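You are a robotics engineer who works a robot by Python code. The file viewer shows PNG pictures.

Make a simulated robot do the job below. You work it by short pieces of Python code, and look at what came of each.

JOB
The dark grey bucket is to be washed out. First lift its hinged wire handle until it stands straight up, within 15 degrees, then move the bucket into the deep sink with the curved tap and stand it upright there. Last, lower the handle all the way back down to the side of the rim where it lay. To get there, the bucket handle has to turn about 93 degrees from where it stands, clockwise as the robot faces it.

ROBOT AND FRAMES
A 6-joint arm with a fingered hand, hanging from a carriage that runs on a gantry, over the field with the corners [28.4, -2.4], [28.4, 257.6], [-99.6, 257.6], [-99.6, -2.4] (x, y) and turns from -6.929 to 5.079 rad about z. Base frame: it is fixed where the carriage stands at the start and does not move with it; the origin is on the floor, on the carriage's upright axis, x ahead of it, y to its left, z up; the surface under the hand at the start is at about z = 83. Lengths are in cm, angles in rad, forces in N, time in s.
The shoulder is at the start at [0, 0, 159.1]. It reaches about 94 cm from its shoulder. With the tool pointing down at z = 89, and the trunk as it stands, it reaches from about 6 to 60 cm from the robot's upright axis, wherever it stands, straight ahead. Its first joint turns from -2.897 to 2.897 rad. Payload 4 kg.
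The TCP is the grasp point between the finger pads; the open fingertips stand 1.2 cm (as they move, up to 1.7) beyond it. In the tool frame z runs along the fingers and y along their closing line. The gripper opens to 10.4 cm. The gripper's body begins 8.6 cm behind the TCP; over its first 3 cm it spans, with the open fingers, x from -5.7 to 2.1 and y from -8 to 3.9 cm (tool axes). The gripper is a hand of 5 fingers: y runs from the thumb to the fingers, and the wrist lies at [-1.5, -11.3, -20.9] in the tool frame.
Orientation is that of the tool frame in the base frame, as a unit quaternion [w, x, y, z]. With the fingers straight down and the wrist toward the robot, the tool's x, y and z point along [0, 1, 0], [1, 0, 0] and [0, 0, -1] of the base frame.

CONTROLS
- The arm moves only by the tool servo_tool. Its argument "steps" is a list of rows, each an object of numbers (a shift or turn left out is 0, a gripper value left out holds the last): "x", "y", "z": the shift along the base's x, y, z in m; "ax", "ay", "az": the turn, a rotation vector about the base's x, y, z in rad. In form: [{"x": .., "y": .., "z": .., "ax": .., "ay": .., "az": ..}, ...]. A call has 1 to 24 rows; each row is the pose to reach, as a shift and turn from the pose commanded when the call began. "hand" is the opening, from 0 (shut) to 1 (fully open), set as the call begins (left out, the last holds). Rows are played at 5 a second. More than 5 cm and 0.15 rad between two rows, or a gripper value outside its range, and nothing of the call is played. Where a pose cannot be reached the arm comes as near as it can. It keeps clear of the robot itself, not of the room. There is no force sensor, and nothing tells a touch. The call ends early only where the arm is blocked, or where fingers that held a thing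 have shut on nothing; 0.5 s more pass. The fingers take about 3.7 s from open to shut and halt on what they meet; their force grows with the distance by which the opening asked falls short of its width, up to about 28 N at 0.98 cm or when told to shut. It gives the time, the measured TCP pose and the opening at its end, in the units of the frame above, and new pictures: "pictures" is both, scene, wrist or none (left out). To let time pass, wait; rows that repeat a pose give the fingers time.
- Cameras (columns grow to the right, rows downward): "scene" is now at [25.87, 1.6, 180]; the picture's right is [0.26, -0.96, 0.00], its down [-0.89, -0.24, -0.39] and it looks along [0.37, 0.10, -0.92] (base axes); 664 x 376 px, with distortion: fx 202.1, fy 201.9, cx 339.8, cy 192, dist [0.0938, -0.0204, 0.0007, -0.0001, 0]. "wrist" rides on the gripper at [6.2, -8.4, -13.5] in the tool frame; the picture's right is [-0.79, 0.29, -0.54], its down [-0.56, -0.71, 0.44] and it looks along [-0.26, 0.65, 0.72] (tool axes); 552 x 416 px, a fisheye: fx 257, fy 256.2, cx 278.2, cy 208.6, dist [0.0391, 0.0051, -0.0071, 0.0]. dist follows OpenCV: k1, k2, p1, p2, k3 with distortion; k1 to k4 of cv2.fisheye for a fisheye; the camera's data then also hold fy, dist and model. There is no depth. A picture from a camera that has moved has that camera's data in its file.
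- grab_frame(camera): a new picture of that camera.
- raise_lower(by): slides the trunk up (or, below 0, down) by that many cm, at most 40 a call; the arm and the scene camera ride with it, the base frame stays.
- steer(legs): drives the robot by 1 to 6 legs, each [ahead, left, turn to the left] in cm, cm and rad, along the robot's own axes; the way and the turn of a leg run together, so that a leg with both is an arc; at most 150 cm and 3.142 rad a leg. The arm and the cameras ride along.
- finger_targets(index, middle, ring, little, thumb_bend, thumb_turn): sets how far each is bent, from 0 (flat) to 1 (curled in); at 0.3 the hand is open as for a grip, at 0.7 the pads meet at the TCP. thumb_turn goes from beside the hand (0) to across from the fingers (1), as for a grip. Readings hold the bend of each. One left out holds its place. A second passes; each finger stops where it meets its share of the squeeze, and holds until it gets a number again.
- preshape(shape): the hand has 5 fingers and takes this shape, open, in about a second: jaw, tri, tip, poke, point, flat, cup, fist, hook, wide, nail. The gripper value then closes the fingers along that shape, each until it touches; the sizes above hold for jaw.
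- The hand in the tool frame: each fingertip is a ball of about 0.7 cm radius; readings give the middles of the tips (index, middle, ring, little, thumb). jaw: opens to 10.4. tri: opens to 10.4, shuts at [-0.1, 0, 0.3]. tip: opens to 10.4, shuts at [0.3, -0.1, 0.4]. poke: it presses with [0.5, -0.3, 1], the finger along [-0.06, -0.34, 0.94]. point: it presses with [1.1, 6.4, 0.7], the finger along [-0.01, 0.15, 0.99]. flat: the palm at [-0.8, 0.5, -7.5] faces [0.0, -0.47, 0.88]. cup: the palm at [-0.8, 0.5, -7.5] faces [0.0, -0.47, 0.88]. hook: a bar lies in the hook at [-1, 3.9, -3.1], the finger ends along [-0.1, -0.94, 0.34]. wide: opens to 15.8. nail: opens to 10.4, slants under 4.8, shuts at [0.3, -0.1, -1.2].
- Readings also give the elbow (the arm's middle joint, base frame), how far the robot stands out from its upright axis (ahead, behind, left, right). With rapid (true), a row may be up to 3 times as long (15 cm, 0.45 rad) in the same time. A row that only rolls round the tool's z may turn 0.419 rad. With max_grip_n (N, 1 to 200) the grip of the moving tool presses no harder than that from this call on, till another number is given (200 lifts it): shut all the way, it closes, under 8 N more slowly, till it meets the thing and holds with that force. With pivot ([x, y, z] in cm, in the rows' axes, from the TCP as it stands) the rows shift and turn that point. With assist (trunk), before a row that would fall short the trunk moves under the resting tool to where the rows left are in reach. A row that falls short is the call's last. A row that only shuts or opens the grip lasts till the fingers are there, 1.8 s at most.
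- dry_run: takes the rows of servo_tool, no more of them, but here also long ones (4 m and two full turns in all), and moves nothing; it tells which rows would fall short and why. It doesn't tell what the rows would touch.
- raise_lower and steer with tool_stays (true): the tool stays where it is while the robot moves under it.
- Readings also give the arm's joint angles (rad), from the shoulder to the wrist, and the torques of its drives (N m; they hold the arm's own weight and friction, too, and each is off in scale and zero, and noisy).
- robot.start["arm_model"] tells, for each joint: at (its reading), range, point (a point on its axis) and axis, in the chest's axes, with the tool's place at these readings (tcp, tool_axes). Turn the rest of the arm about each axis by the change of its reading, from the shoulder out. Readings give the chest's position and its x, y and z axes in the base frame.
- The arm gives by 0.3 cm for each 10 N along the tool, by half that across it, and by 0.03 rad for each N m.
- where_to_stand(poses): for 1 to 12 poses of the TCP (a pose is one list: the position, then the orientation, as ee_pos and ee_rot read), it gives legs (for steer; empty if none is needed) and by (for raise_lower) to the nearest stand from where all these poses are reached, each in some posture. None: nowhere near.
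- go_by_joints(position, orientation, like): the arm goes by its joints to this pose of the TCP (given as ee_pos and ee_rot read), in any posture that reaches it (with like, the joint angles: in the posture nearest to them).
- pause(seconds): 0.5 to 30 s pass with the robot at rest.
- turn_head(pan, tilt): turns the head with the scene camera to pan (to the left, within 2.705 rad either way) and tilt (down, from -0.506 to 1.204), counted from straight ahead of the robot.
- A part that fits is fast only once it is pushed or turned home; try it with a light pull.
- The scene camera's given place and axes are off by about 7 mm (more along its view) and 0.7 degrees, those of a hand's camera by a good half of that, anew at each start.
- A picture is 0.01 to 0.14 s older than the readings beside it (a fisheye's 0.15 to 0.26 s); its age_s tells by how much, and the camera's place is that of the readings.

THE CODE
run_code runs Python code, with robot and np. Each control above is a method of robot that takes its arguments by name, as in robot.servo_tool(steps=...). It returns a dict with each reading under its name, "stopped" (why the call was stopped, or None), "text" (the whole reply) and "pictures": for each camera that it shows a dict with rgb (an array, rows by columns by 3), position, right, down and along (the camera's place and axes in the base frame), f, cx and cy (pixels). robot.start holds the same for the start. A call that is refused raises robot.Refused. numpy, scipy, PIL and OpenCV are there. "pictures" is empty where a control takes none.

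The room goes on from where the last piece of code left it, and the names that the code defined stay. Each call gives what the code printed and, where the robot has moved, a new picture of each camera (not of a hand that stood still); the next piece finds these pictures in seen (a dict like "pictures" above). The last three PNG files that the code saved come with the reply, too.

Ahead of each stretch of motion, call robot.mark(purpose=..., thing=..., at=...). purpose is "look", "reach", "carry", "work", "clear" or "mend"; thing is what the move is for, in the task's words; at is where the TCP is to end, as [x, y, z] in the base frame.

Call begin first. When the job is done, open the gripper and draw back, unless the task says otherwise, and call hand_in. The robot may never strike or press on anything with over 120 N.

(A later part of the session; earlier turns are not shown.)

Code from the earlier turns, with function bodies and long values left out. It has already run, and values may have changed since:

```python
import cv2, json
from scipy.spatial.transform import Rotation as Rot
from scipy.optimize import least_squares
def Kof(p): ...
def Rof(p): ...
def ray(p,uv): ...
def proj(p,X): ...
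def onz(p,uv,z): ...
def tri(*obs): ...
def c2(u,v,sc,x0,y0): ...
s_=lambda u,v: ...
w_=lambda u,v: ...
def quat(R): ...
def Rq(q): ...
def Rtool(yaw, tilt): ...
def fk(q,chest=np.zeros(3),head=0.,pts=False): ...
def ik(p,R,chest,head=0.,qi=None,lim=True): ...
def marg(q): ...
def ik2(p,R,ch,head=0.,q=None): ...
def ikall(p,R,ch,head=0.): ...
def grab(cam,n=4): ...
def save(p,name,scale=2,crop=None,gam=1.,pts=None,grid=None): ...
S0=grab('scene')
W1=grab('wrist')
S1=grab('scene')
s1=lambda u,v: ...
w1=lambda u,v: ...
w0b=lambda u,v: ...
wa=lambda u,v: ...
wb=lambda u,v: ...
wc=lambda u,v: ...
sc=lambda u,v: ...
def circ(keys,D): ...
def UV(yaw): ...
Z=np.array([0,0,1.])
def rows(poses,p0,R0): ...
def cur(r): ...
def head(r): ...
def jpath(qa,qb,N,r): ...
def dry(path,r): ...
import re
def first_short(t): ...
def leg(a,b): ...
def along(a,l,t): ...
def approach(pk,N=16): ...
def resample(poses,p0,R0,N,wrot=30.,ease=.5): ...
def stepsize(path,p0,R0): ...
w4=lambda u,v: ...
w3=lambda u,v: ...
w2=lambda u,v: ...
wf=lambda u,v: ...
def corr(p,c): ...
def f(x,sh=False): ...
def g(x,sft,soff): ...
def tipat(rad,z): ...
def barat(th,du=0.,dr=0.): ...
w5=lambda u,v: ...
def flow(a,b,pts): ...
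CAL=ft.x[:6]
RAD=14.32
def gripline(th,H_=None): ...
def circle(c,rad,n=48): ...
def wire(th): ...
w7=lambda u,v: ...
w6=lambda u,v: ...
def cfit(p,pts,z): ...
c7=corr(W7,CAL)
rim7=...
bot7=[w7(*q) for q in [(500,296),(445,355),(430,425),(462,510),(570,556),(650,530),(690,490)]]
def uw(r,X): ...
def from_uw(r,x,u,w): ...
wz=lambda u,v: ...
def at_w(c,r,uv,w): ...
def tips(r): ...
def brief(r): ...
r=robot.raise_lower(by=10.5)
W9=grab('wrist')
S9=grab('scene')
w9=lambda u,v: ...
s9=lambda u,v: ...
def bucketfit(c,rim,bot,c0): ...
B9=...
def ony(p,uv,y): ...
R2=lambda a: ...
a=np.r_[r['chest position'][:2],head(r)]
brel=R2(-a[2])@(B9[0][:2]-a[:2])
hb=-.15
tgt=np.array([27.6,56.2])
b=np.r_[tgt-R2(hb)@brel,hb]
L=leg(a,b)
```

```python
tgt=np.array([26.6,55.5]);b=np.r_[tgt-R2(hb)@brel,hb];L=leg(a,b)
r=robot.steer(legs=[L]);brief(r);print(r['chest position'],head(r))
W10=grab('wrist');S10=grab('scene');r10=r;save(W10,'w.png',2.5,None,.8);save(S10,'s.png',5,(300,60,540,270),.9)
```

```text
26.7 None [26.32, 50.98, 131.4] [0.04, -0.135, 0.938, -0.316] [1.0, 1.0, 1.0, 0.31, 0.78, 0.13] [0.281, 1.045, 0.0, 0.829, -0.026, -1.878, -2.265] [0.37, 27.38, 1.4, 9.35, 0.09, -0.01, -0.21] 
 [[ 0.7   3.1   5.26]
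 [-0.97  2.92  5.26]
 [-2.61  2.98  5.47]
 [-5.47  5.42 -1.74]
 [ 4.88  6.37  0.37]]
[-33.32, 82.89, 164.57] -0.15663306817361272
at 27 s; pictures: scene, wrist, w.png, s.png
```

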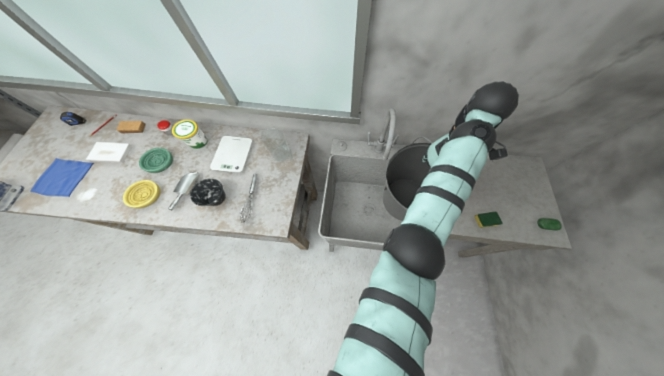

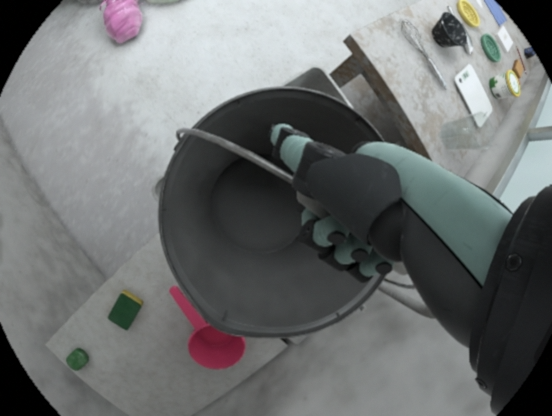

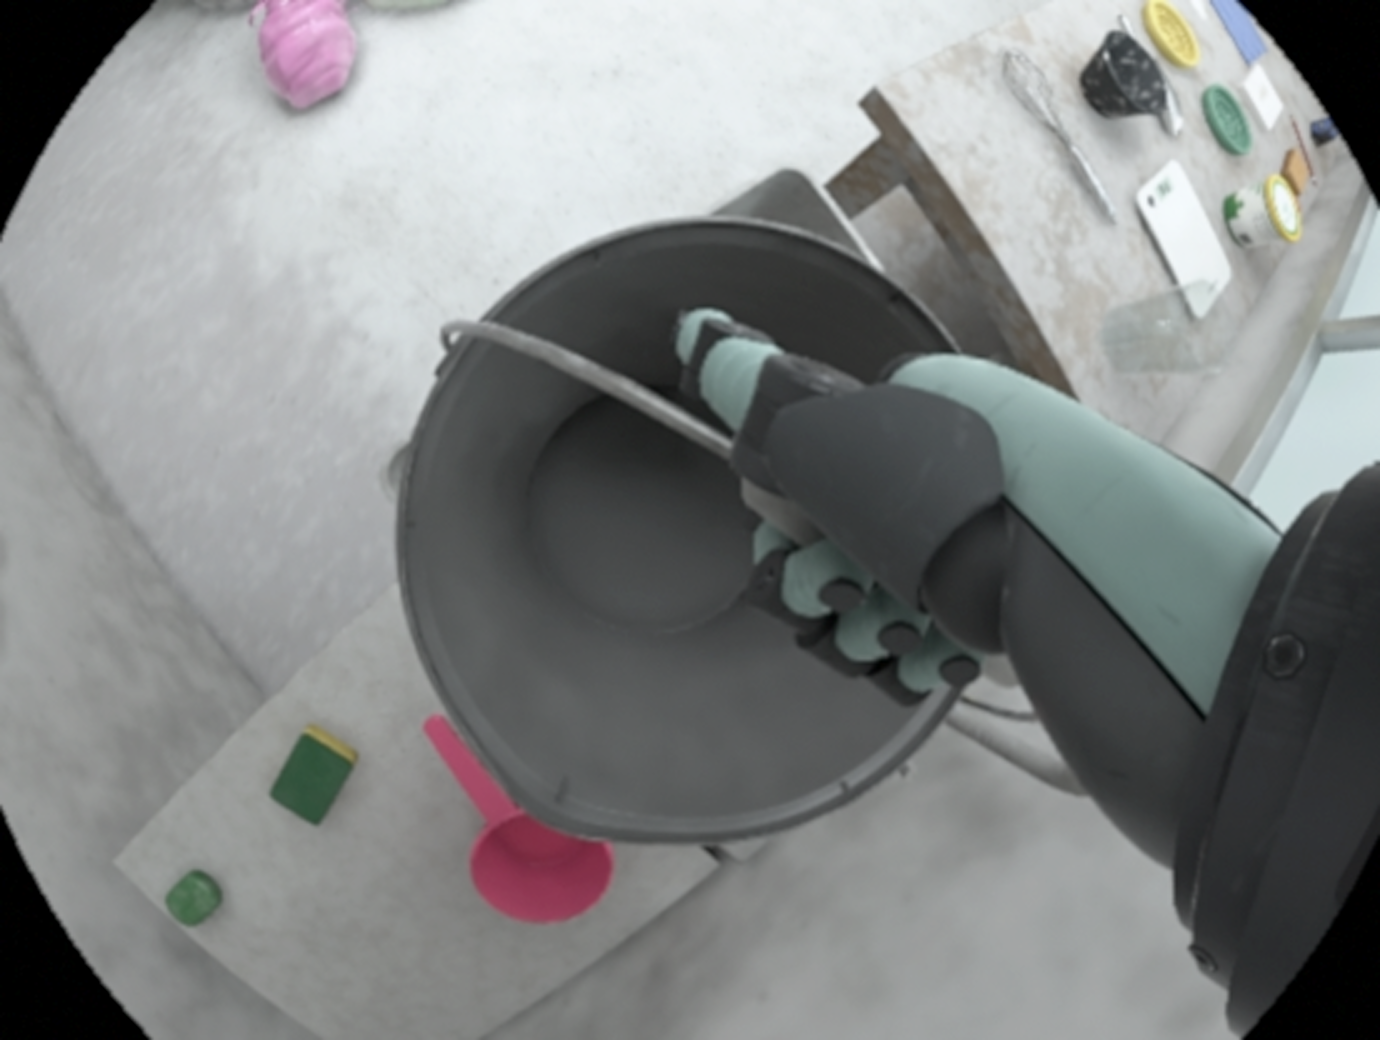

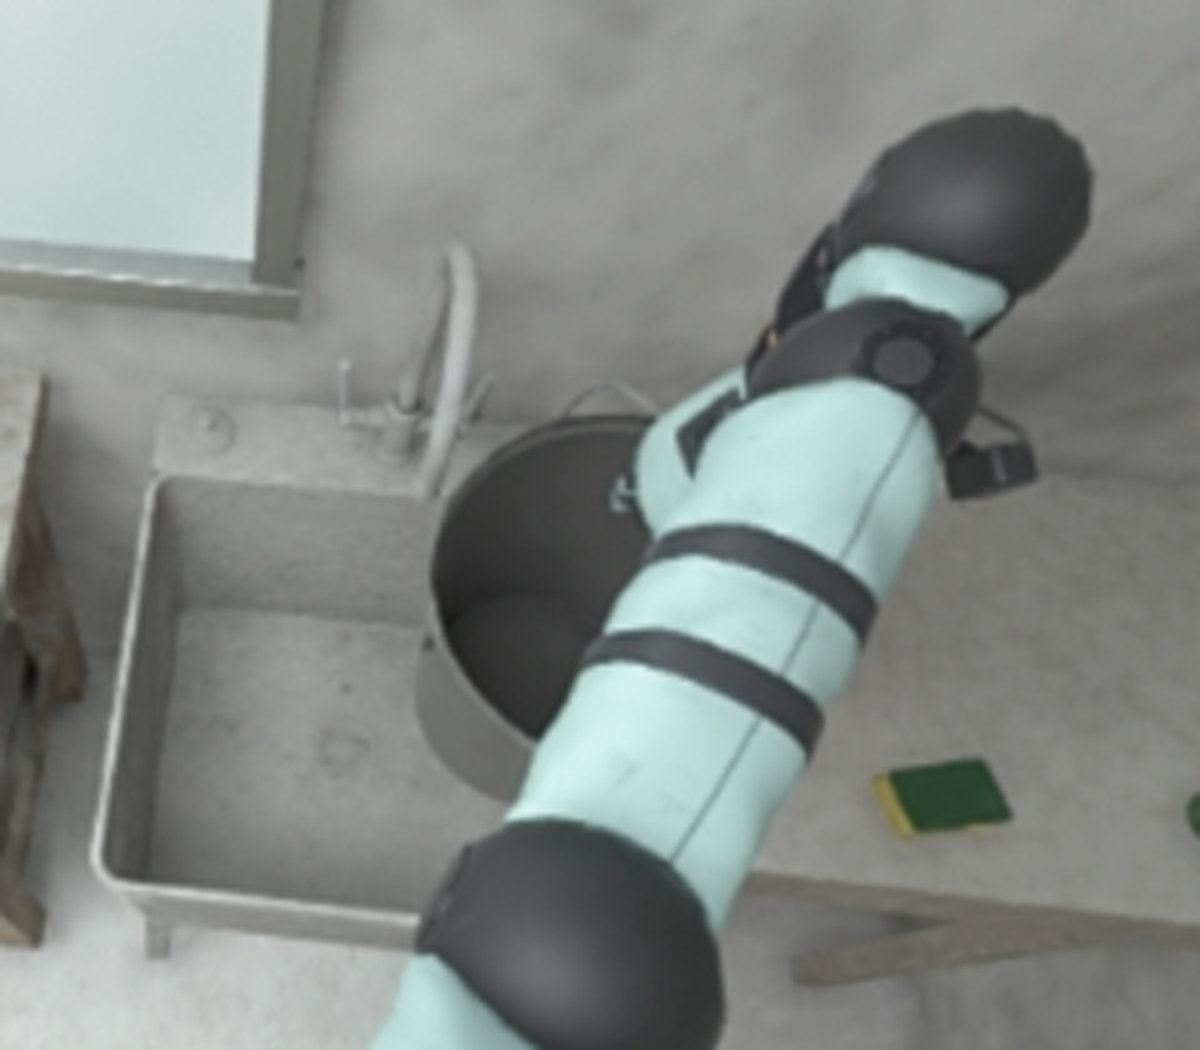

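```python
w10=lambda u,v:c2(u,v,2.5,0,0); s10=lambda u,v:c2(u,v,5,300,60);c10=corr(W10,CAL)
B10=bucketfit(c10,[w10(*q) for q in [(720,222),(597,250),(490,325),(420,440),(408,560),(440,680),(700,822),(843,785),(945,345),(840,250)]],[w10(*q) for q in [(590,402),(545,445),(526,510),(560,590),(660,632),(740,600)]],[26,55,123]);print(B10,uw(r,B10[0]))
print('table corner',onz(c10,w10(722,866),83.15),'near right',onz(c10,[w10(388,470),w10(408,445)],84.7),'near left',onz(c10,[w10(715,213),w10(790,170),w10(885,275)],84.7))
print('drain',*tri((S0,s_(576,522)),(S1,s1(521,574)),(S9,s9(548,703)),(S10,s10(343,751))))
print('dot',*tri((S0,s_(600,468)),(S1,s1(542,516)),(S9,s9(529,637)),(S10,s10(346,687))))
print('ledge',*tri((S0,s_(385,195)),(S1,s1(362,250)),(S9,s9(150,568)),(S10,s10(165,393))))
print('spout',*tri((S0,s_(380,338)),(S1,s1(436,408)),(S9,s9(378,668)),(S10,s10(426,492))))
print('near rim',onz(S10,[s10(130,885),s10(410,918)],84.7))
```

```text
(array([ 26.87,  54.84, 123.4 ]), array([-2.95, -1.64]), np.float64(0.3)) [[-1.69  3.58 -7.98]]
table corner [69.23 35.59 83.15] near right [[10.36 39.13 84.7 ]
 [ 9.79 42.21 84.7 ]] near left [[ 9.78 81.78 84.7 ]
 [10.24 92.71 84.7 ]
 [26.32 94.58 84.7 ]]
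drain [36.42 65.9  53.47] [array([-0.1,  0.4]), array([ 0. , -0.2]), array([0.3, 0. ]), array([-0.2, -0.3])]
dot [45.36 65.86 54.  ] [array([0.1, 0. ]), array([-0.1, -0.1]), array([-0.1,  0.1]), array([0.1, 0.1])]
ledge [68.39 92.98 84.84] [array([0.2, 0.1]), array([-0.2, -0.5]), array([-0.2,  0.1]), array([0.2, 0.3])]
spout [ 44.75  65.39 105.26] [array([ 0.9, -1. ]), array([ 0.1, -0.1]), array([0. , 1.8]), array([-0.1,  0. ])]
near rim [[ 9.81 89.33 84.7 ]
 [ 9.73 61.94 84.7 ]]
at 27 s; pictures: none, as the robot has not moved
```

```python
robot.mark(purpose="carry",thing="dark grey bucket",at=[31,54,89])
r=robot.raise_lower(by=-27);brief(r)
W11=grab('wrist');S11=grab('scene');save(W11,'w.png',2.5,None,.8);save(S11,'s.png',4,(260,50,540,290),.9)
```

```text
30.5 None [26.34, 50.89, 104.54] [0.039, -0.135, 0.938, -0.318] [0.97, 0.98, 0.99, 0.31, 0.78, 0.14] [0.283, 1.047, 0.0, 0.827, -0.047, -1.878, -2.246] [0.49, 27.38, 1.52, 9.01, 0.04, 0.08, -0.15] 
 [[ 0.71  2.99  4.61]
 [-0.97  2.75  4.69]
 [-2.62  2.99  5.43]
 [-5.47  5.42 -1.74]
 [ 4.55  6.53  0.38]]
at 31 s; pictures: scene, wrist, w.png, s.png
```

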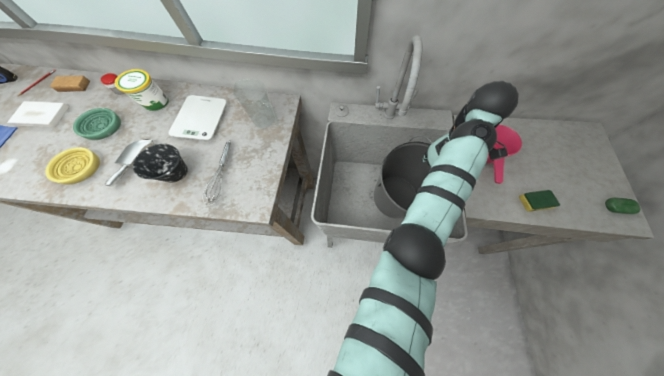

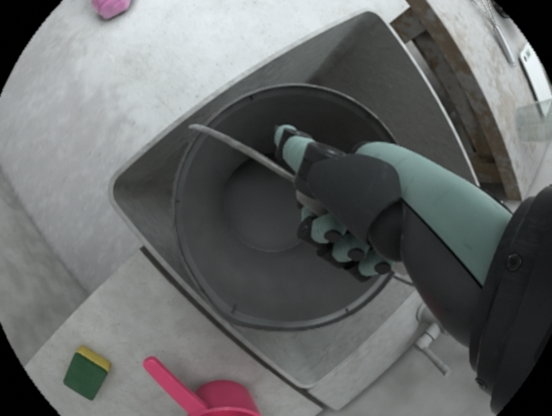

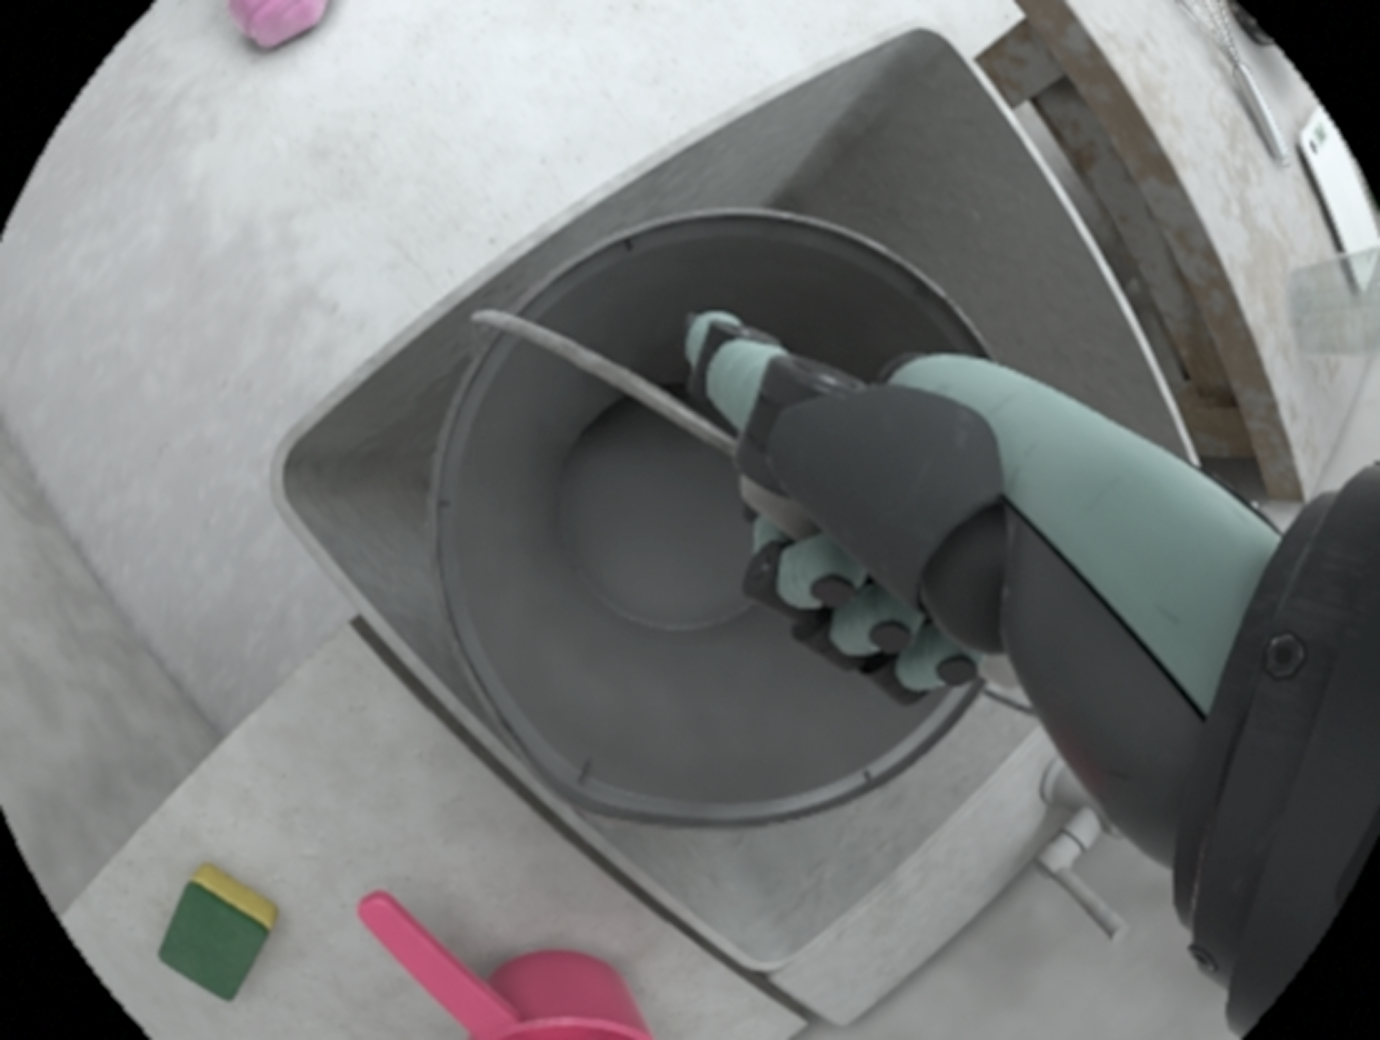

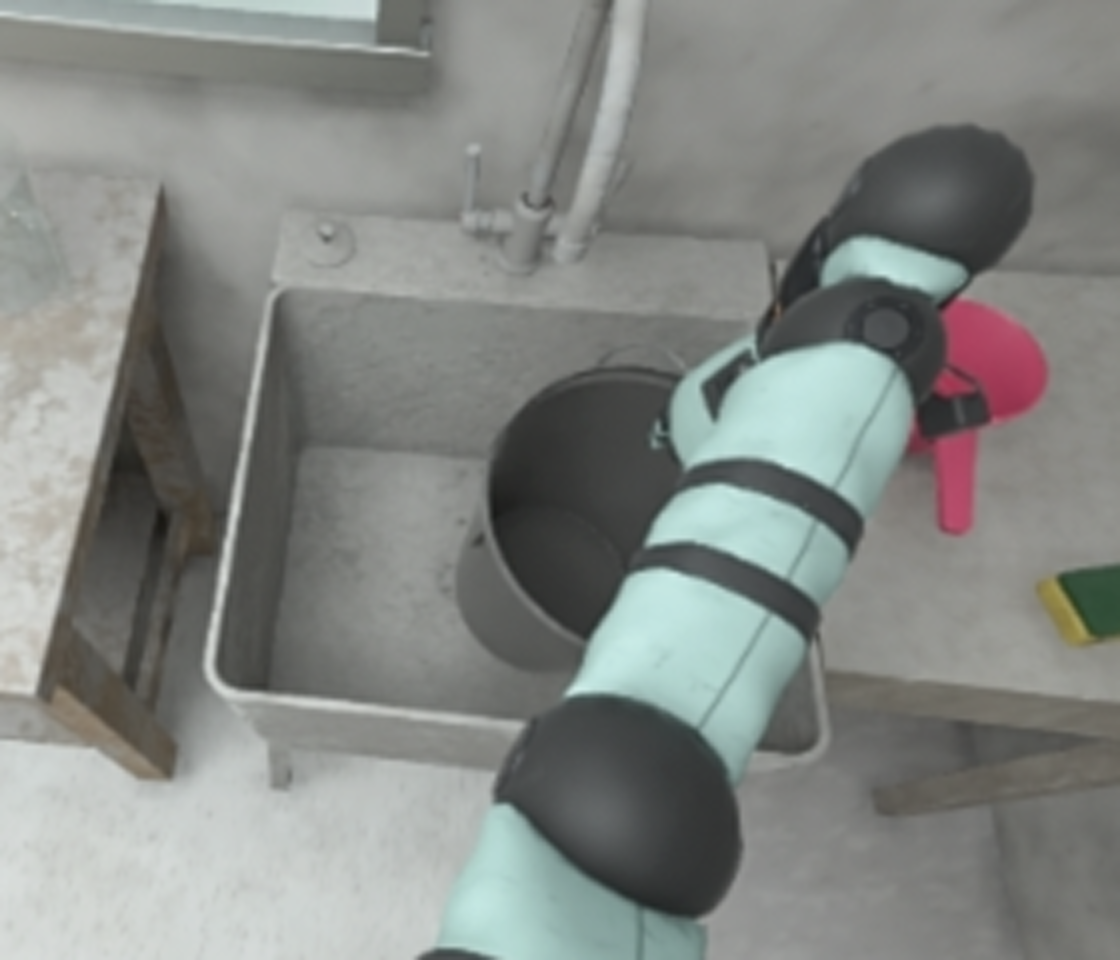

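```python
c11=corr(W11,CAL);s11=lambda u,v:c2(u,v,4,260,50)
B11=bucketfit(c11,[w10(*q) for q in [(740,217),(628,238),(520,310),(460,420),(444,550),(478,675),(710,805),(865,770),(975,345),(880,255)]],[w10(*q) for q in [(615,400),(575,445),(558,505),(590,585),(685,629),(750,608)]],[26,55,96]);print(B11,uw(r,B11[0]))
print('sink in',onz(c11,[w10(300,445),w10(600,205),w10(880,50),w10(295,505),w10(750,955),w10(1000,765)],84.7))
print('floor corner',*tri((S0,s_(480,372)),(S1,s1(420,418)),(S11,s11(298,447)),(S10,s10(177,607))))
print('floor near left',*tri((S0,s_(337,643)),(S1,s1(293,700)),(c11,w10(772,205))))
p,R=cur(r);ch=np.array(r['chest position']);hd=head(r)
YAW2=16.5;U2,V2=UV(YAW2)
for d in ([3,3,-1],[2,4,-1],[3,4,-3]):
  for lean in (0,4):
    Rn=Rot.from_rotvec(U2*np.radians(lean)).as_matrix()@Rtool(YAW2,37)
    print(d,lean,*ik(p+d,Rn,ch,hd,r['joint angles']))
```

```text
(array([27.07, 56.14, 95.93]), array([-5.22, -2.84]), np.float64(0.37)) [[-2.27  4.9  -8.55]]
sink in [[ 9.9  40.7  84.7 ]
 [ 9.73 62.73 84.7 ]
 [ 9.95 87.7  84.7 ]
 [12.27 38.28 84.7 ]
 [55.84 38.19 84.7 ]
 [58.75 62.16 84.7 ]]
floor corner [55.23 90.74 54.04] [array([0.6, 0.5]), array([-0.6,  0. ]), array([-0.1, -0.4]), array([ 0. , -0.2])]
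floor near left [12.29 90.37 52.85] [array([-0.6,  1. ]), array([ 0.2, -0. ]), array([1.2, 1.2])]
[3, 3, -1] 0 [ 0.22  1.11  0.    0.66  0.   -1.77 -2.24] 1.6717245899047158e-14
[3, 3, -1] 4 [ 0.25  1.24  0.    0.4  -0.33 -1.7  -1.93] 0.22735578837071188
[2, 4, -1] 0 [ 0.21  1.05  0.    0.8   0.   -1.85 -2.23] 1.8277562750990023e-11
[2, 4, -1] 4 [ 0.22  1.12  0.    0.64 -0.17 -1.82 -2.07] 4.8606757557580624e-14
[3, 4, -3] 0 [ 0.21  1.08  0.    0.66  0.   -1.75 -2.22] 1.6741755934839207e-11
[3, 4, -3] 4 [ 0.24  1.19  0.    0.43 -0.34 -1.68 -1.91] 0.34279605586946665
at 31 s; pictures: none, as the robot has not moved
```

```python
r=robot.raise_lower(by=-13.5);brief(r)
W12=grab('wrist');save(W12,'w.png',2.5,None,.7)
```

```text
32.8 None [26.23, 50.86, 90.79] [0.039, -0.135, 0.938, -0.318] [1.0, 1.0, 0.99, 0.31, 0.78, 0.14] [0.283, 1.044, 0.0, 0.827, -0.047, -1.876, -2.248] [0.2, 27.14, 1.26, 9.08, 0.11, 0.05, -0.18] 
 [[ 0.72  2.95  4.93]
 [-0.99  2.78  4.99]
 [-2.59  2.99  5.51]
 [-5.47  5.42 -1.74]
 [ 4.55  6.53  0.38]]
at 33 s; pictures: scene, wrist, w.png
```

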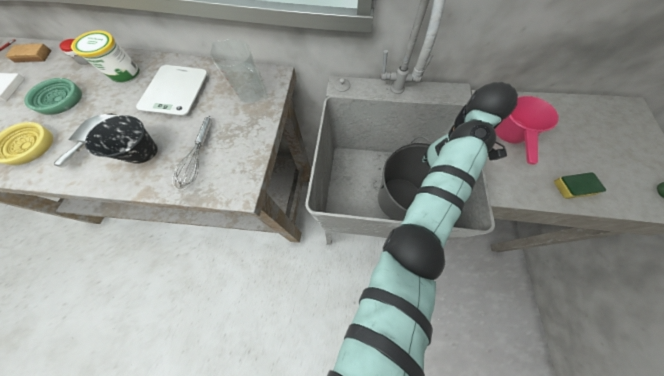

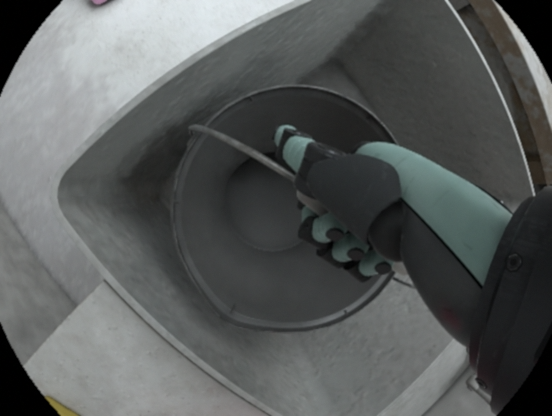

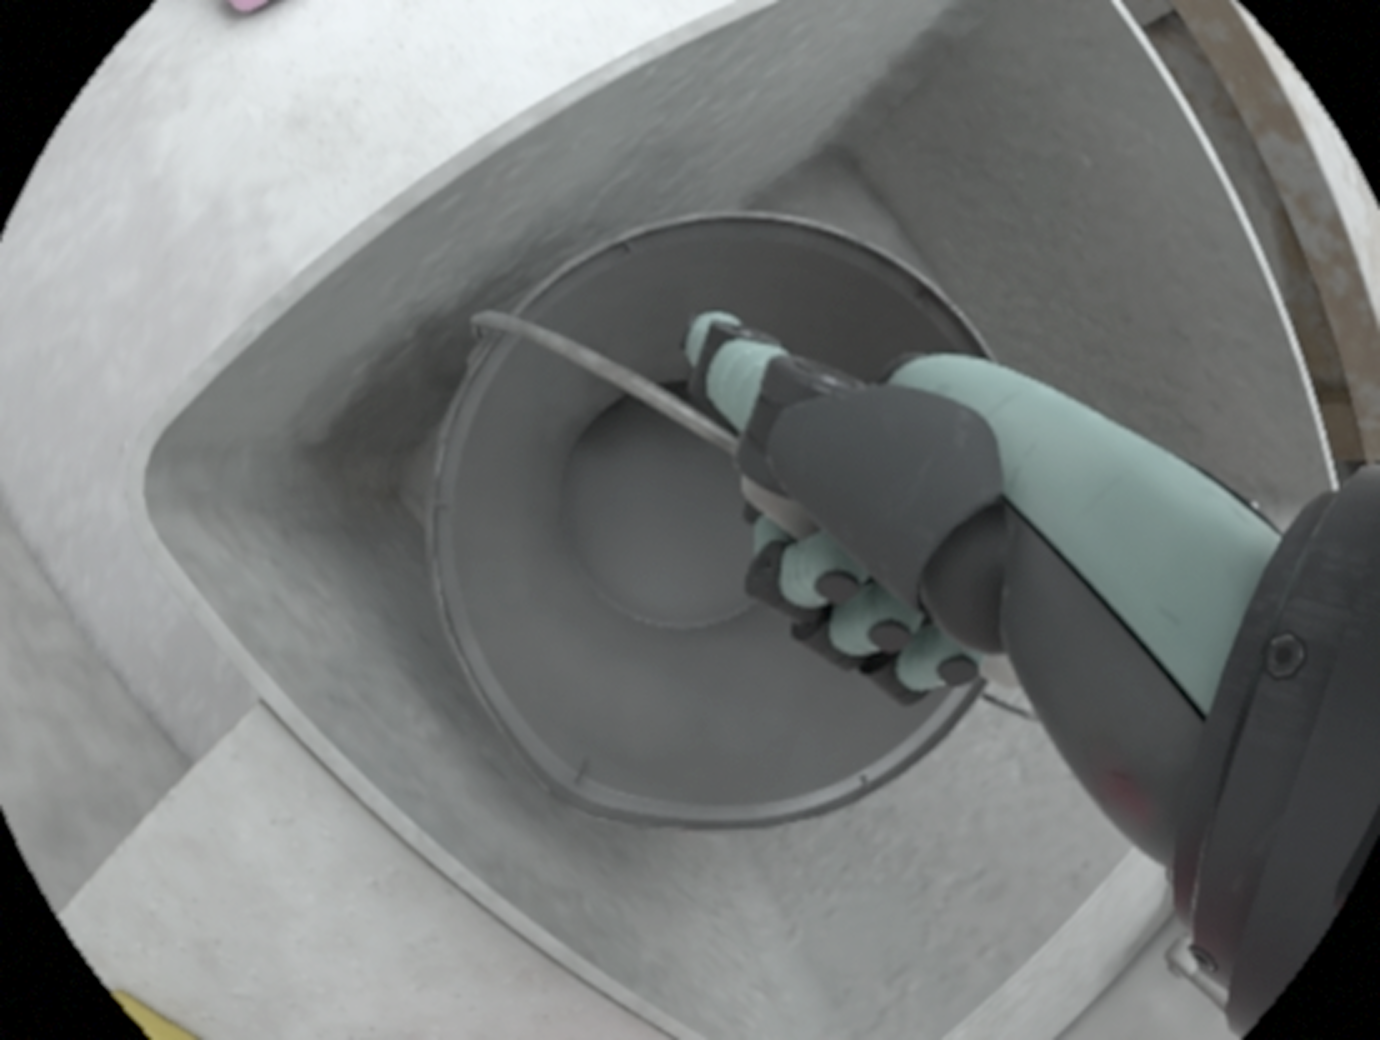

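```python
p,R=cur(r)
way=[(p+v*V2+z*Z,R) for v,z in ((.15,-.4),(.4,-.9),(.8,-1.35),(1.4,-1.7),(2.0,-1.95),(2.6,-2.2),(3.1,-2.45),(3.4,-2.65))]
t=dry(way,r);print(t)
if 'every' in t:
    robot.mark(purpose="carry",thing="dark grey bucket",at=list(map(float,way[-1][0])))
    r=robot.servo_tool(steps=rows(way,p,R));brief(r);print(way[-1][0])
    W13=grab('wrist');S13=grab('scene');save(W13,'w.png',2.5,None,.7)
```

```text
every row is in reach
34.9 None [29.74, 52.12, 89.41] [0.037, -0.138, 0.94, -0.31] [1.0, 1.0, 1.0, 0.31, 0.78, 0.12] [0.272, 1.288, 0.0, 0.269, -0.246, -1.578, -2.039] [1.11, 17.61, 1.38, 3.79, -0.09, 1.47, -0.2] 
 [[ 0.73  2.94  5.01]
 [-1.03  2.84  5.11]
 [-2.59  2.99  5.51]
 [-5.47  5.42 -1.74]
 [ 4.85  6.47  0.52]]
[29.49 51.83 88.14]
at 35 s; pictures: scene, wrist, w.png
```

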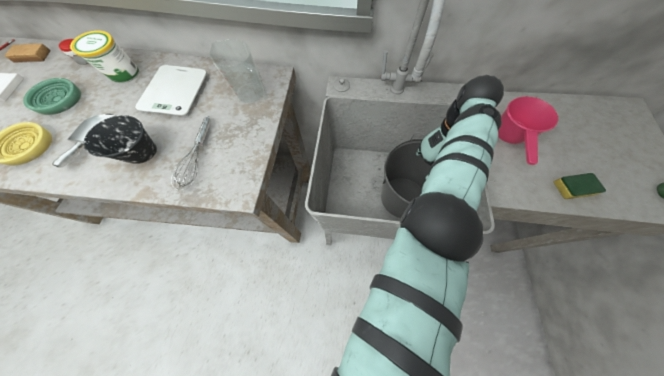

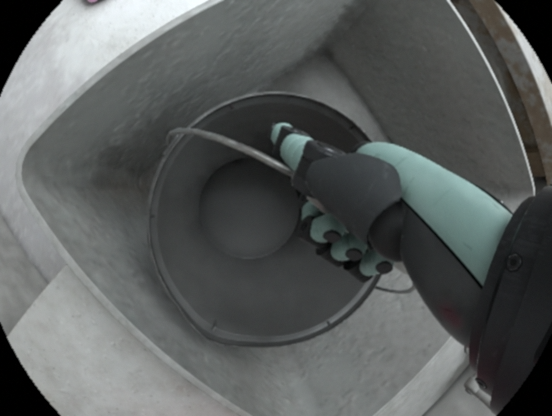

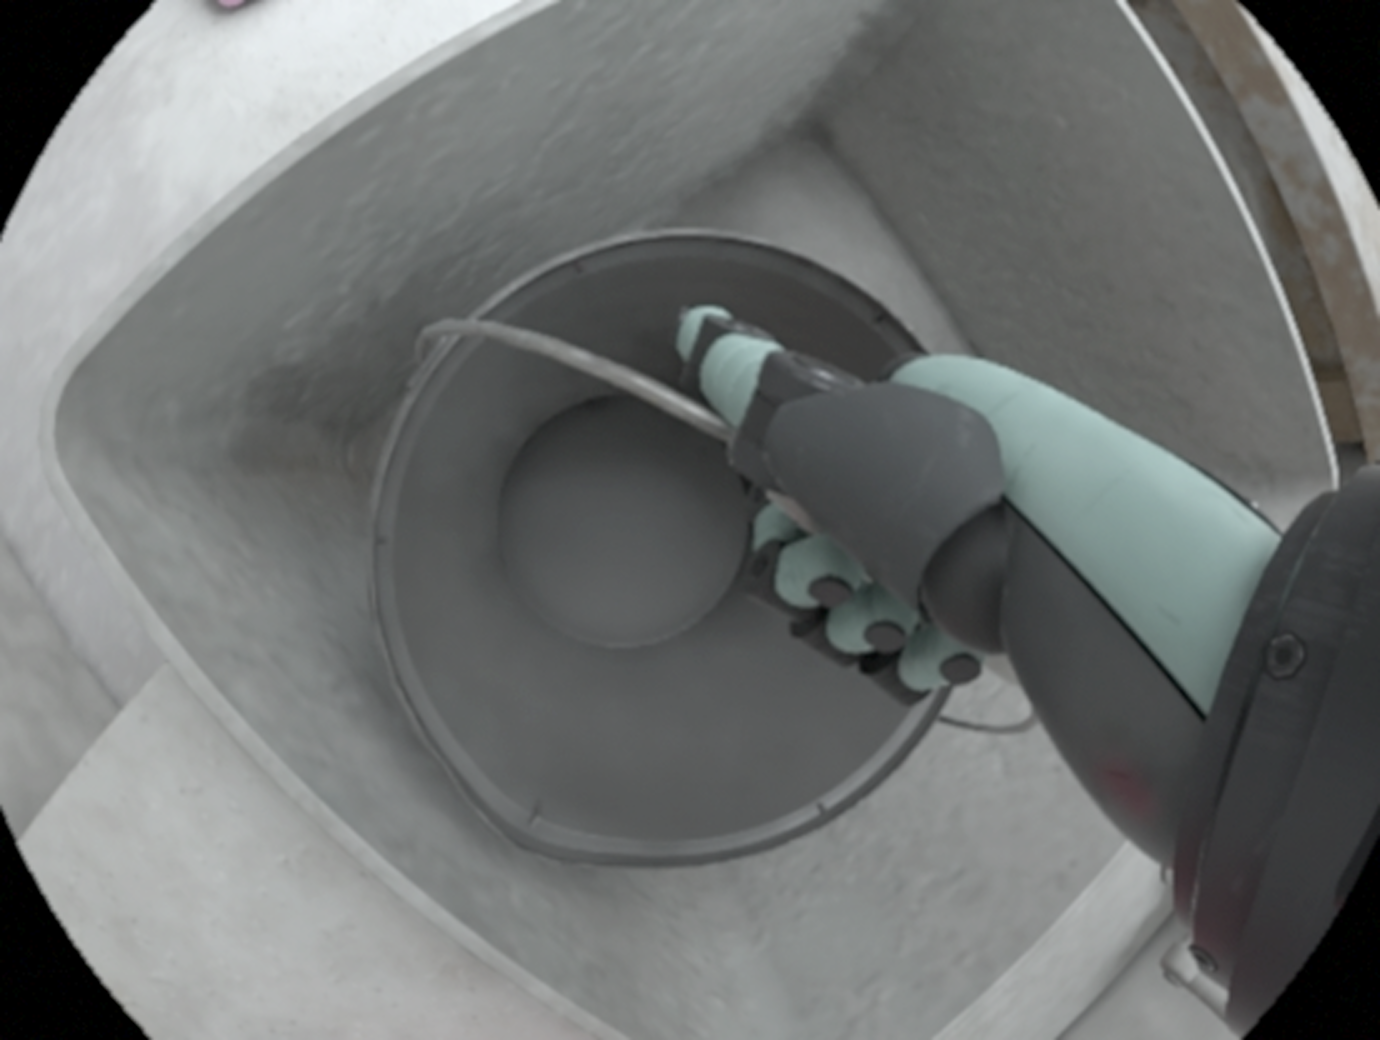

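```python
CMD=(way[-1][0].copy(),way[-1][1].copy())
c13=corr(W13,CAL)
B13=bucketfit(c13,[w10(*q) for q in [(700,237),(577,262),(470,325),(402,440),(384,570),(420,705),(680,842),(820,802),(925,355),(825,272)]],[w10(*q) for q in [(590,401),(525,445),(500,520),(535,605),(625,648),(715,605),(750,520)]],[29,56,81]);print(B13,uw(r,B13[0]))
# ticks on the rim give the turn of the bucket
tk=onz(c13,[w10(533,815),w10(822,806),w10(383,541),w10(578,267),w10(879,317)],B13[0][2]-.1)-B13[0];print(np.degrees(np.arctan2(tk[:,1],tk[:,0])))
B7=bucketfit(c7,rim7,bot7,[52,-5,110]);tk=onz(c7,[w7(474,730),w7(787,721)],B7[0][2]-.1)-B7[0];print(np.degrees(np.arctan2(tk[:,1],tk[:,0])))
def wirefit(c,pts,C,yaw0,th0):
    def f(x):
        u,v=UV(x[0]);a=np.radians(x[1]);d=np.cos(a)*u+np.sin(a)*Z;Hh=C-1.7*Z
        Wp=proj(c,[Hh+14.3*(np.cos(b)*v+np.sin(b)*d) for b in np.linspace(0,np.pi,1500)])
        return [np.min(np.linalg.norm(Wp-q,axis=1)) for q in pts]
    o=least_squares(f,[yaw0,th0],diff_step=1e-3);return o.x,o.fun
print(wirefit(c13,[w10(*q) for q in [(422,355),(450,326),(530,340),(620,377),(720,427),(945,721),(995,729),(1030,715)]],B13[0],16,85))
print(wirefit(c7,[w7(*q) for q in [(360,225),(400,218),(480,257),(570,305),(660,360),(925,630),(975,645),(975,612)]],B7[0],-15,88))
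```

```text
(array([30.25, 55.  , 81.32]), array([-1.01,  0.23]), np.float64(0.25)) [[-1.43  2.53 -8.09]]
[ -74.3   -15.58 -131.95  167.02  104.17]
[-105.63  -47.47]
(array([15.12, 84.74]), array([3.69, 3.29, 0.94, 0.35, 2.38, 4.16, 3.39, 4.14]))
(array([-16.36,  90.27]), array([1.09, 1.01, 1.07, 0.25, 1.  , 2.18, 2.39, 1.48]))
at 35 s; pictures: none, as the robot has not moved
```

```python
def cmdpose(r):
    t=robot.dry_run(steps=[dict(x=0.,y=0.,z=0.0001)])['text'];X=np.array(json.loads(re.search(r'\(base frame\): (\[\[.*\]\])',t).group(1)));F=np.array(r['fingertips'])
    R=Rot.align_vectors(X-X.mean(0),F-F.mean(0))[0].as_matrix();return X.mean(0)-R@F.mean(0),R
YAW=15.8;U,V=UV(YAW);RH=Rtool(YAW,37);H=np.array([30.3,55.0,79.6])
pc,Rc=cmdpose(r);print(pc,CMD[0],[Rot.from_matrix(x@RH.T).as_rotvec(degrees=True) for x in (Rc,CMD[1],cur(r)[1])])
def tool_uw(x,u,w): return np.array([x,.7986*u-.6018*w,-.6018*u-.7986*w])
def gripat(th,loc,dr=0.):
    a=np.radians(th);return (H+(RAD+dr)*(np.cos(a)*U+np.sin(a)*Z)-RH@tool_uw(*loc),RH)
LOC=(-1.3,4.1,4.25)
print(uw(r,H+RAD*(np.cos(np.radians(84))*U+np.sin(np.radians(84))*Z)),gripat(84,LOC)[0])
way=[gripat(t,LOC) for t in (83,80.5,76.5,71.5,66,60.5,55,50,45.5,42,40)]
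for p,R in way: print(p,*ik(p,R,r['chest position'],head(r),[.2,1,0,.8,0,-1.8,-2.2]))
print(robot.dry_run(steps=rows(way,*CMD))['text'])
```

```text
[29.53 51.81 88.37] [29.49 51.83 88.14] [array([-0.86,  0.93,  0.34]), array([-0.54,  0.6 ,  0.34]), array([0.35, 1.05, 0.6 ])]
[[-1.3   4.15  4.41]] [29.76 52.14 89.59]
[29.69 52.38 89.56] [ 0.24  1.17  0.    0.52  0.   -1.69 -2.24] 3.931925462614629e-11
[29.52 52.98 89.47] [ 0.23  1.14  0.    0.58  0.   -1.72 -2.24] 4.243079573256275e-14
[29.26 53.92 89.27] [ 0.22  1.1   0.    0.66  0.   -1.76 -2.22] 3.0430949570621786e-11
[28.93 55.07 88.93] [ 0.21  1.06  0.    0.74  0.   -1.8  -2.21] 6.677188851789702e-14
[28.58 56.31 88.43] [ 0.19  1.02  0.    0.81  0.   -1.83 -2.2 ] 4.7380073156268646e-14
[28.25 57.49 87.81] [ 0.18  0.98  0.    0.86  0.   -1.84 -2.18] 5.229188864386892e-14
[27.93 58.6  87.08] [ 0.16  0.95  0.    0.91  0.   -1.85 -2.17] 4.3142562437937125e-11
[27.66 59.56 86.32] [ 0.15  0.92  0.    0.94 -0.   -1.86 -2.15] 3.475063087899813e-14
[27.43 60.36 85.56] [ 0.14  0.9   0.    0.96 -0.   -1.86 -2.14] 5.0351057355741893e-14
[27.27 60.94 84.93] [ 0.13  0.88  0.    0.97 -0.   -1.85 -2.13] 1.619566918688869e-14
[27.18 61.26 84.55] [ 0.13  0.87  0.    0.98 -0.   -1.85 -2.13] 5.424162815146882e-14
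every row is in reach
fingertips at the last pose, as now bent (base frame): [[25.8, 63.9, 89.8], [27.4, 64.3, 89.9], [28.9, 64.9, 90.3], [31.0, 68.0, 83.0], [20.8, 66.2, 85.2]]
at 35 s; pictures: scene, wrist
```

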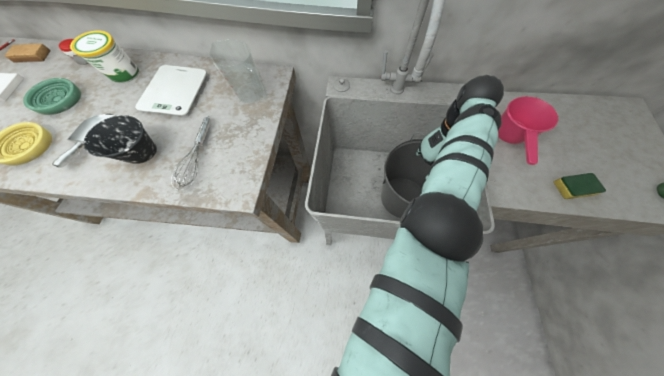

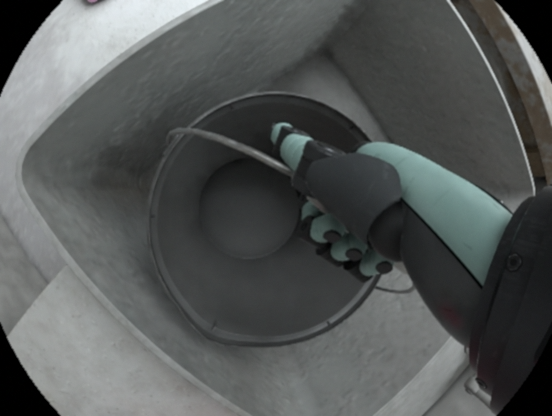

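```python
Rc=Rot.from_rotvec([-.7,.78,.34],degrees=True).as_matrix()@RH
way=[gripat(t,LOC) for t in (83,80.5,76.5,71.5,66,60.5,55,50,45.5,42)]
robot.mark(purpose="work",thing="bucket handle",at=list(map(float,way[-1][0])))
r=robot.servo_tool(steps=rows(way,pc,Rc));brief(r);CMD=way[-1];print(CMD[0],Rot.from_matrix(cur(r)[1]@RH.T).as_rotvec(degrees=True))
W14=grab('wrist');save(W14,'w.png',2.5,None,.7,proj(corr(W14,CAL),wire(42)+circle([H[0],H[1],81.3],13.08)))
```

```text
37.5 None [27.29, 60.87, 84.85] [0.046, -0.132, 0.939, -0.314] [0.97, 0.98, 1.0, 0.31, 0.78, 0.13] [0.248, 1.154, 0.0, 0.417, -1.215, -1.567, -1.038] [0.83, 26.06, 1.19, 7.42, -0.01, 0.39, -0.07] 
 [[ 0.64  2.81  4.59]
 [-1.02  2.8   4.54]
 [-2.59  2.99  5.51]
 [-5.47  5.42 -1.74]
 [ 4.87  6.37  0.41]]
[27.27 60.94 84.93] [ 0.05 -0.19  0.27]
at 38 s; pictures: scene, wrist, w.png
```

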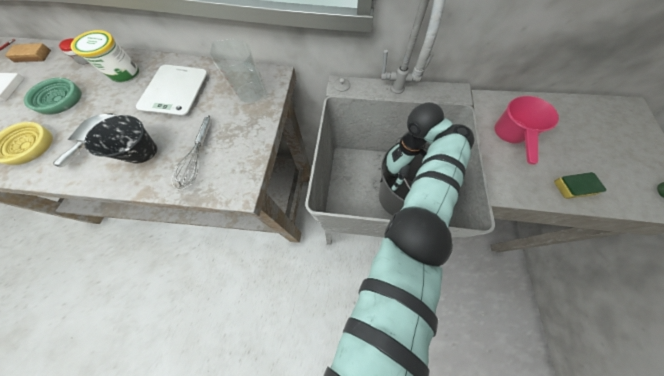

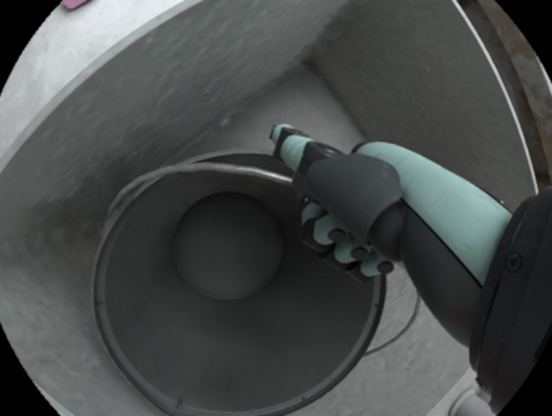

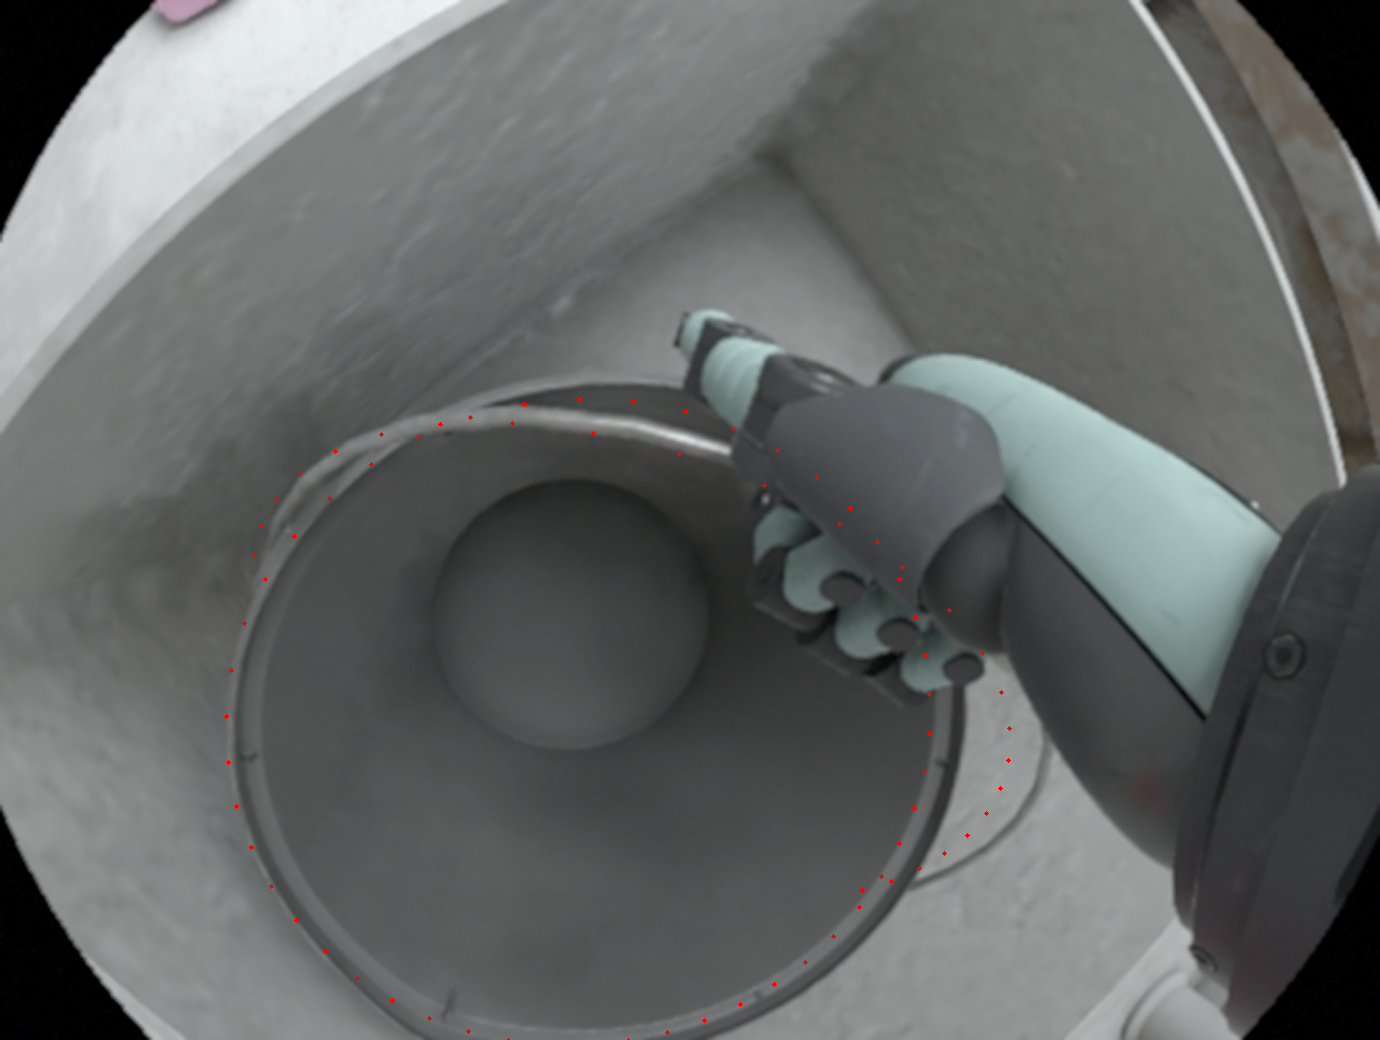

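```python
r14=r
r=robot.finger_targets(index=.72,middle=.72,ring=.72);brief(r)
W15=grab('wrist');save(W15,'w.png',2.5,None,.7,proj(corr(W15,CAL),wire(42)))
```

```text
38.8 None [27.25, 60.98, 84.86] [0.047, -0.13, 0.94, -0.313] [0.89, 0.84, 0.85, 0.31, 0.79, 0.13] [0.25, 1.154, 0.0, 0.419, -1.22, -1.564, -1.033] [0.48, 25.46, 1.34, 7.24, 0.06, 0.07, -0.15] 
 [[ 0.56  1.68  3.64]
 [-1.02  1.6   2.55]
 [-2.65  1.57  3.34]
 [-5.47  5.42 -1.74]
 [ 4.87  6.37  0.41]]
at 39 s; pictures: scene, wrist, w.png
```

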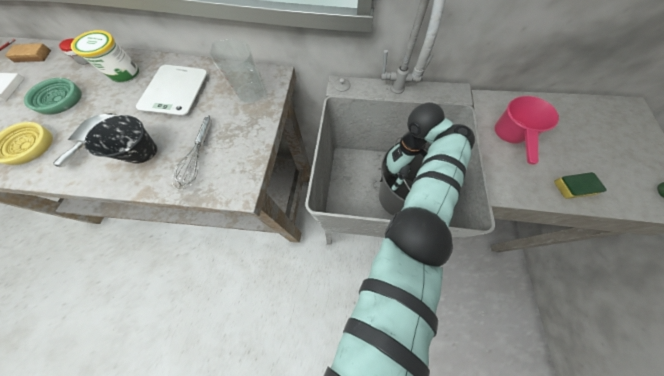

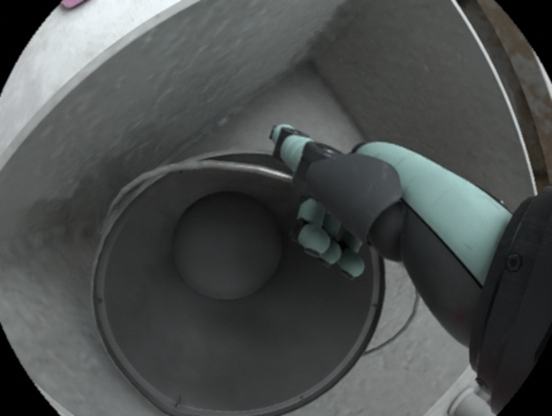

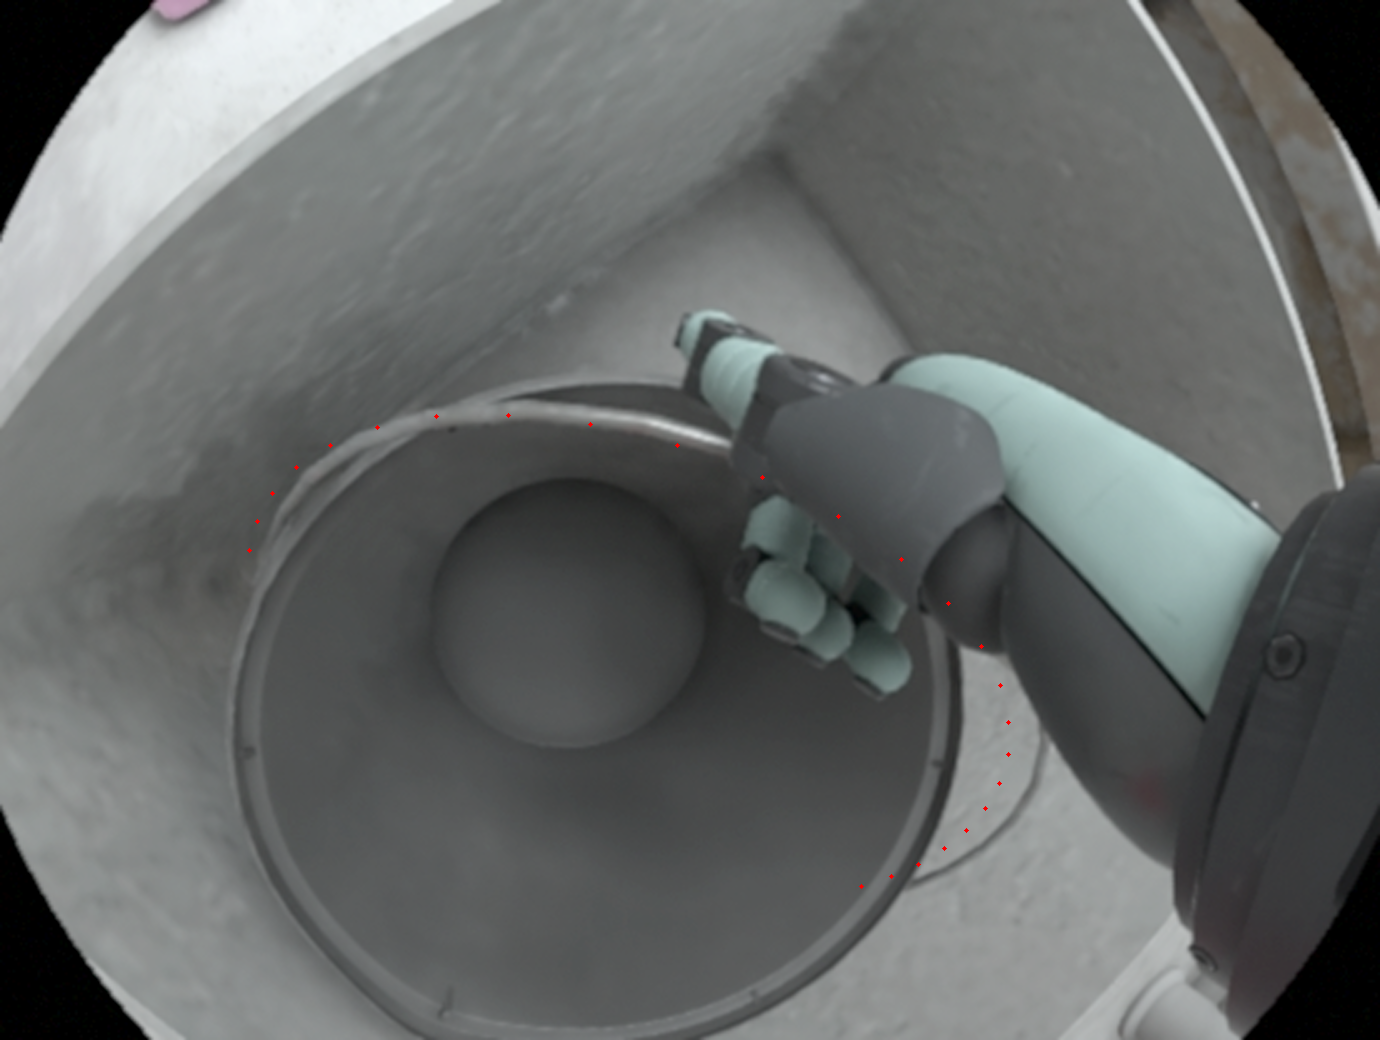

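```python
r=robot.pause(seconds=1.0);brief(r)
W16=grab('wrist');c16=corr(W16,CAL);save(W16,'w.png',2.5,None,.7)
```

```text
39.8 None [27.25, 60.98, 84.86] [0.047, -0.13, 0.94, -0.313] [0.84, 0.77, 0.8, 0.31, 0.79, 0.13] [0.25, 1.154, 0.0, 0.421, -1.22, -1.564, -1.033] [0.35, 25.26, 1.37, 7.29, 0.02, 0.08, -0.14] 
 [[ 0.49  0.68  2.75]
 [-1.05  0.67  1.2 ]
 [-2.66  0.73  2.13]
 [-5.47  5.42 -1.74]
 [ 4.87  6.37  0.41]]
at 40 s; pictures: scene, wrist, w.png
```

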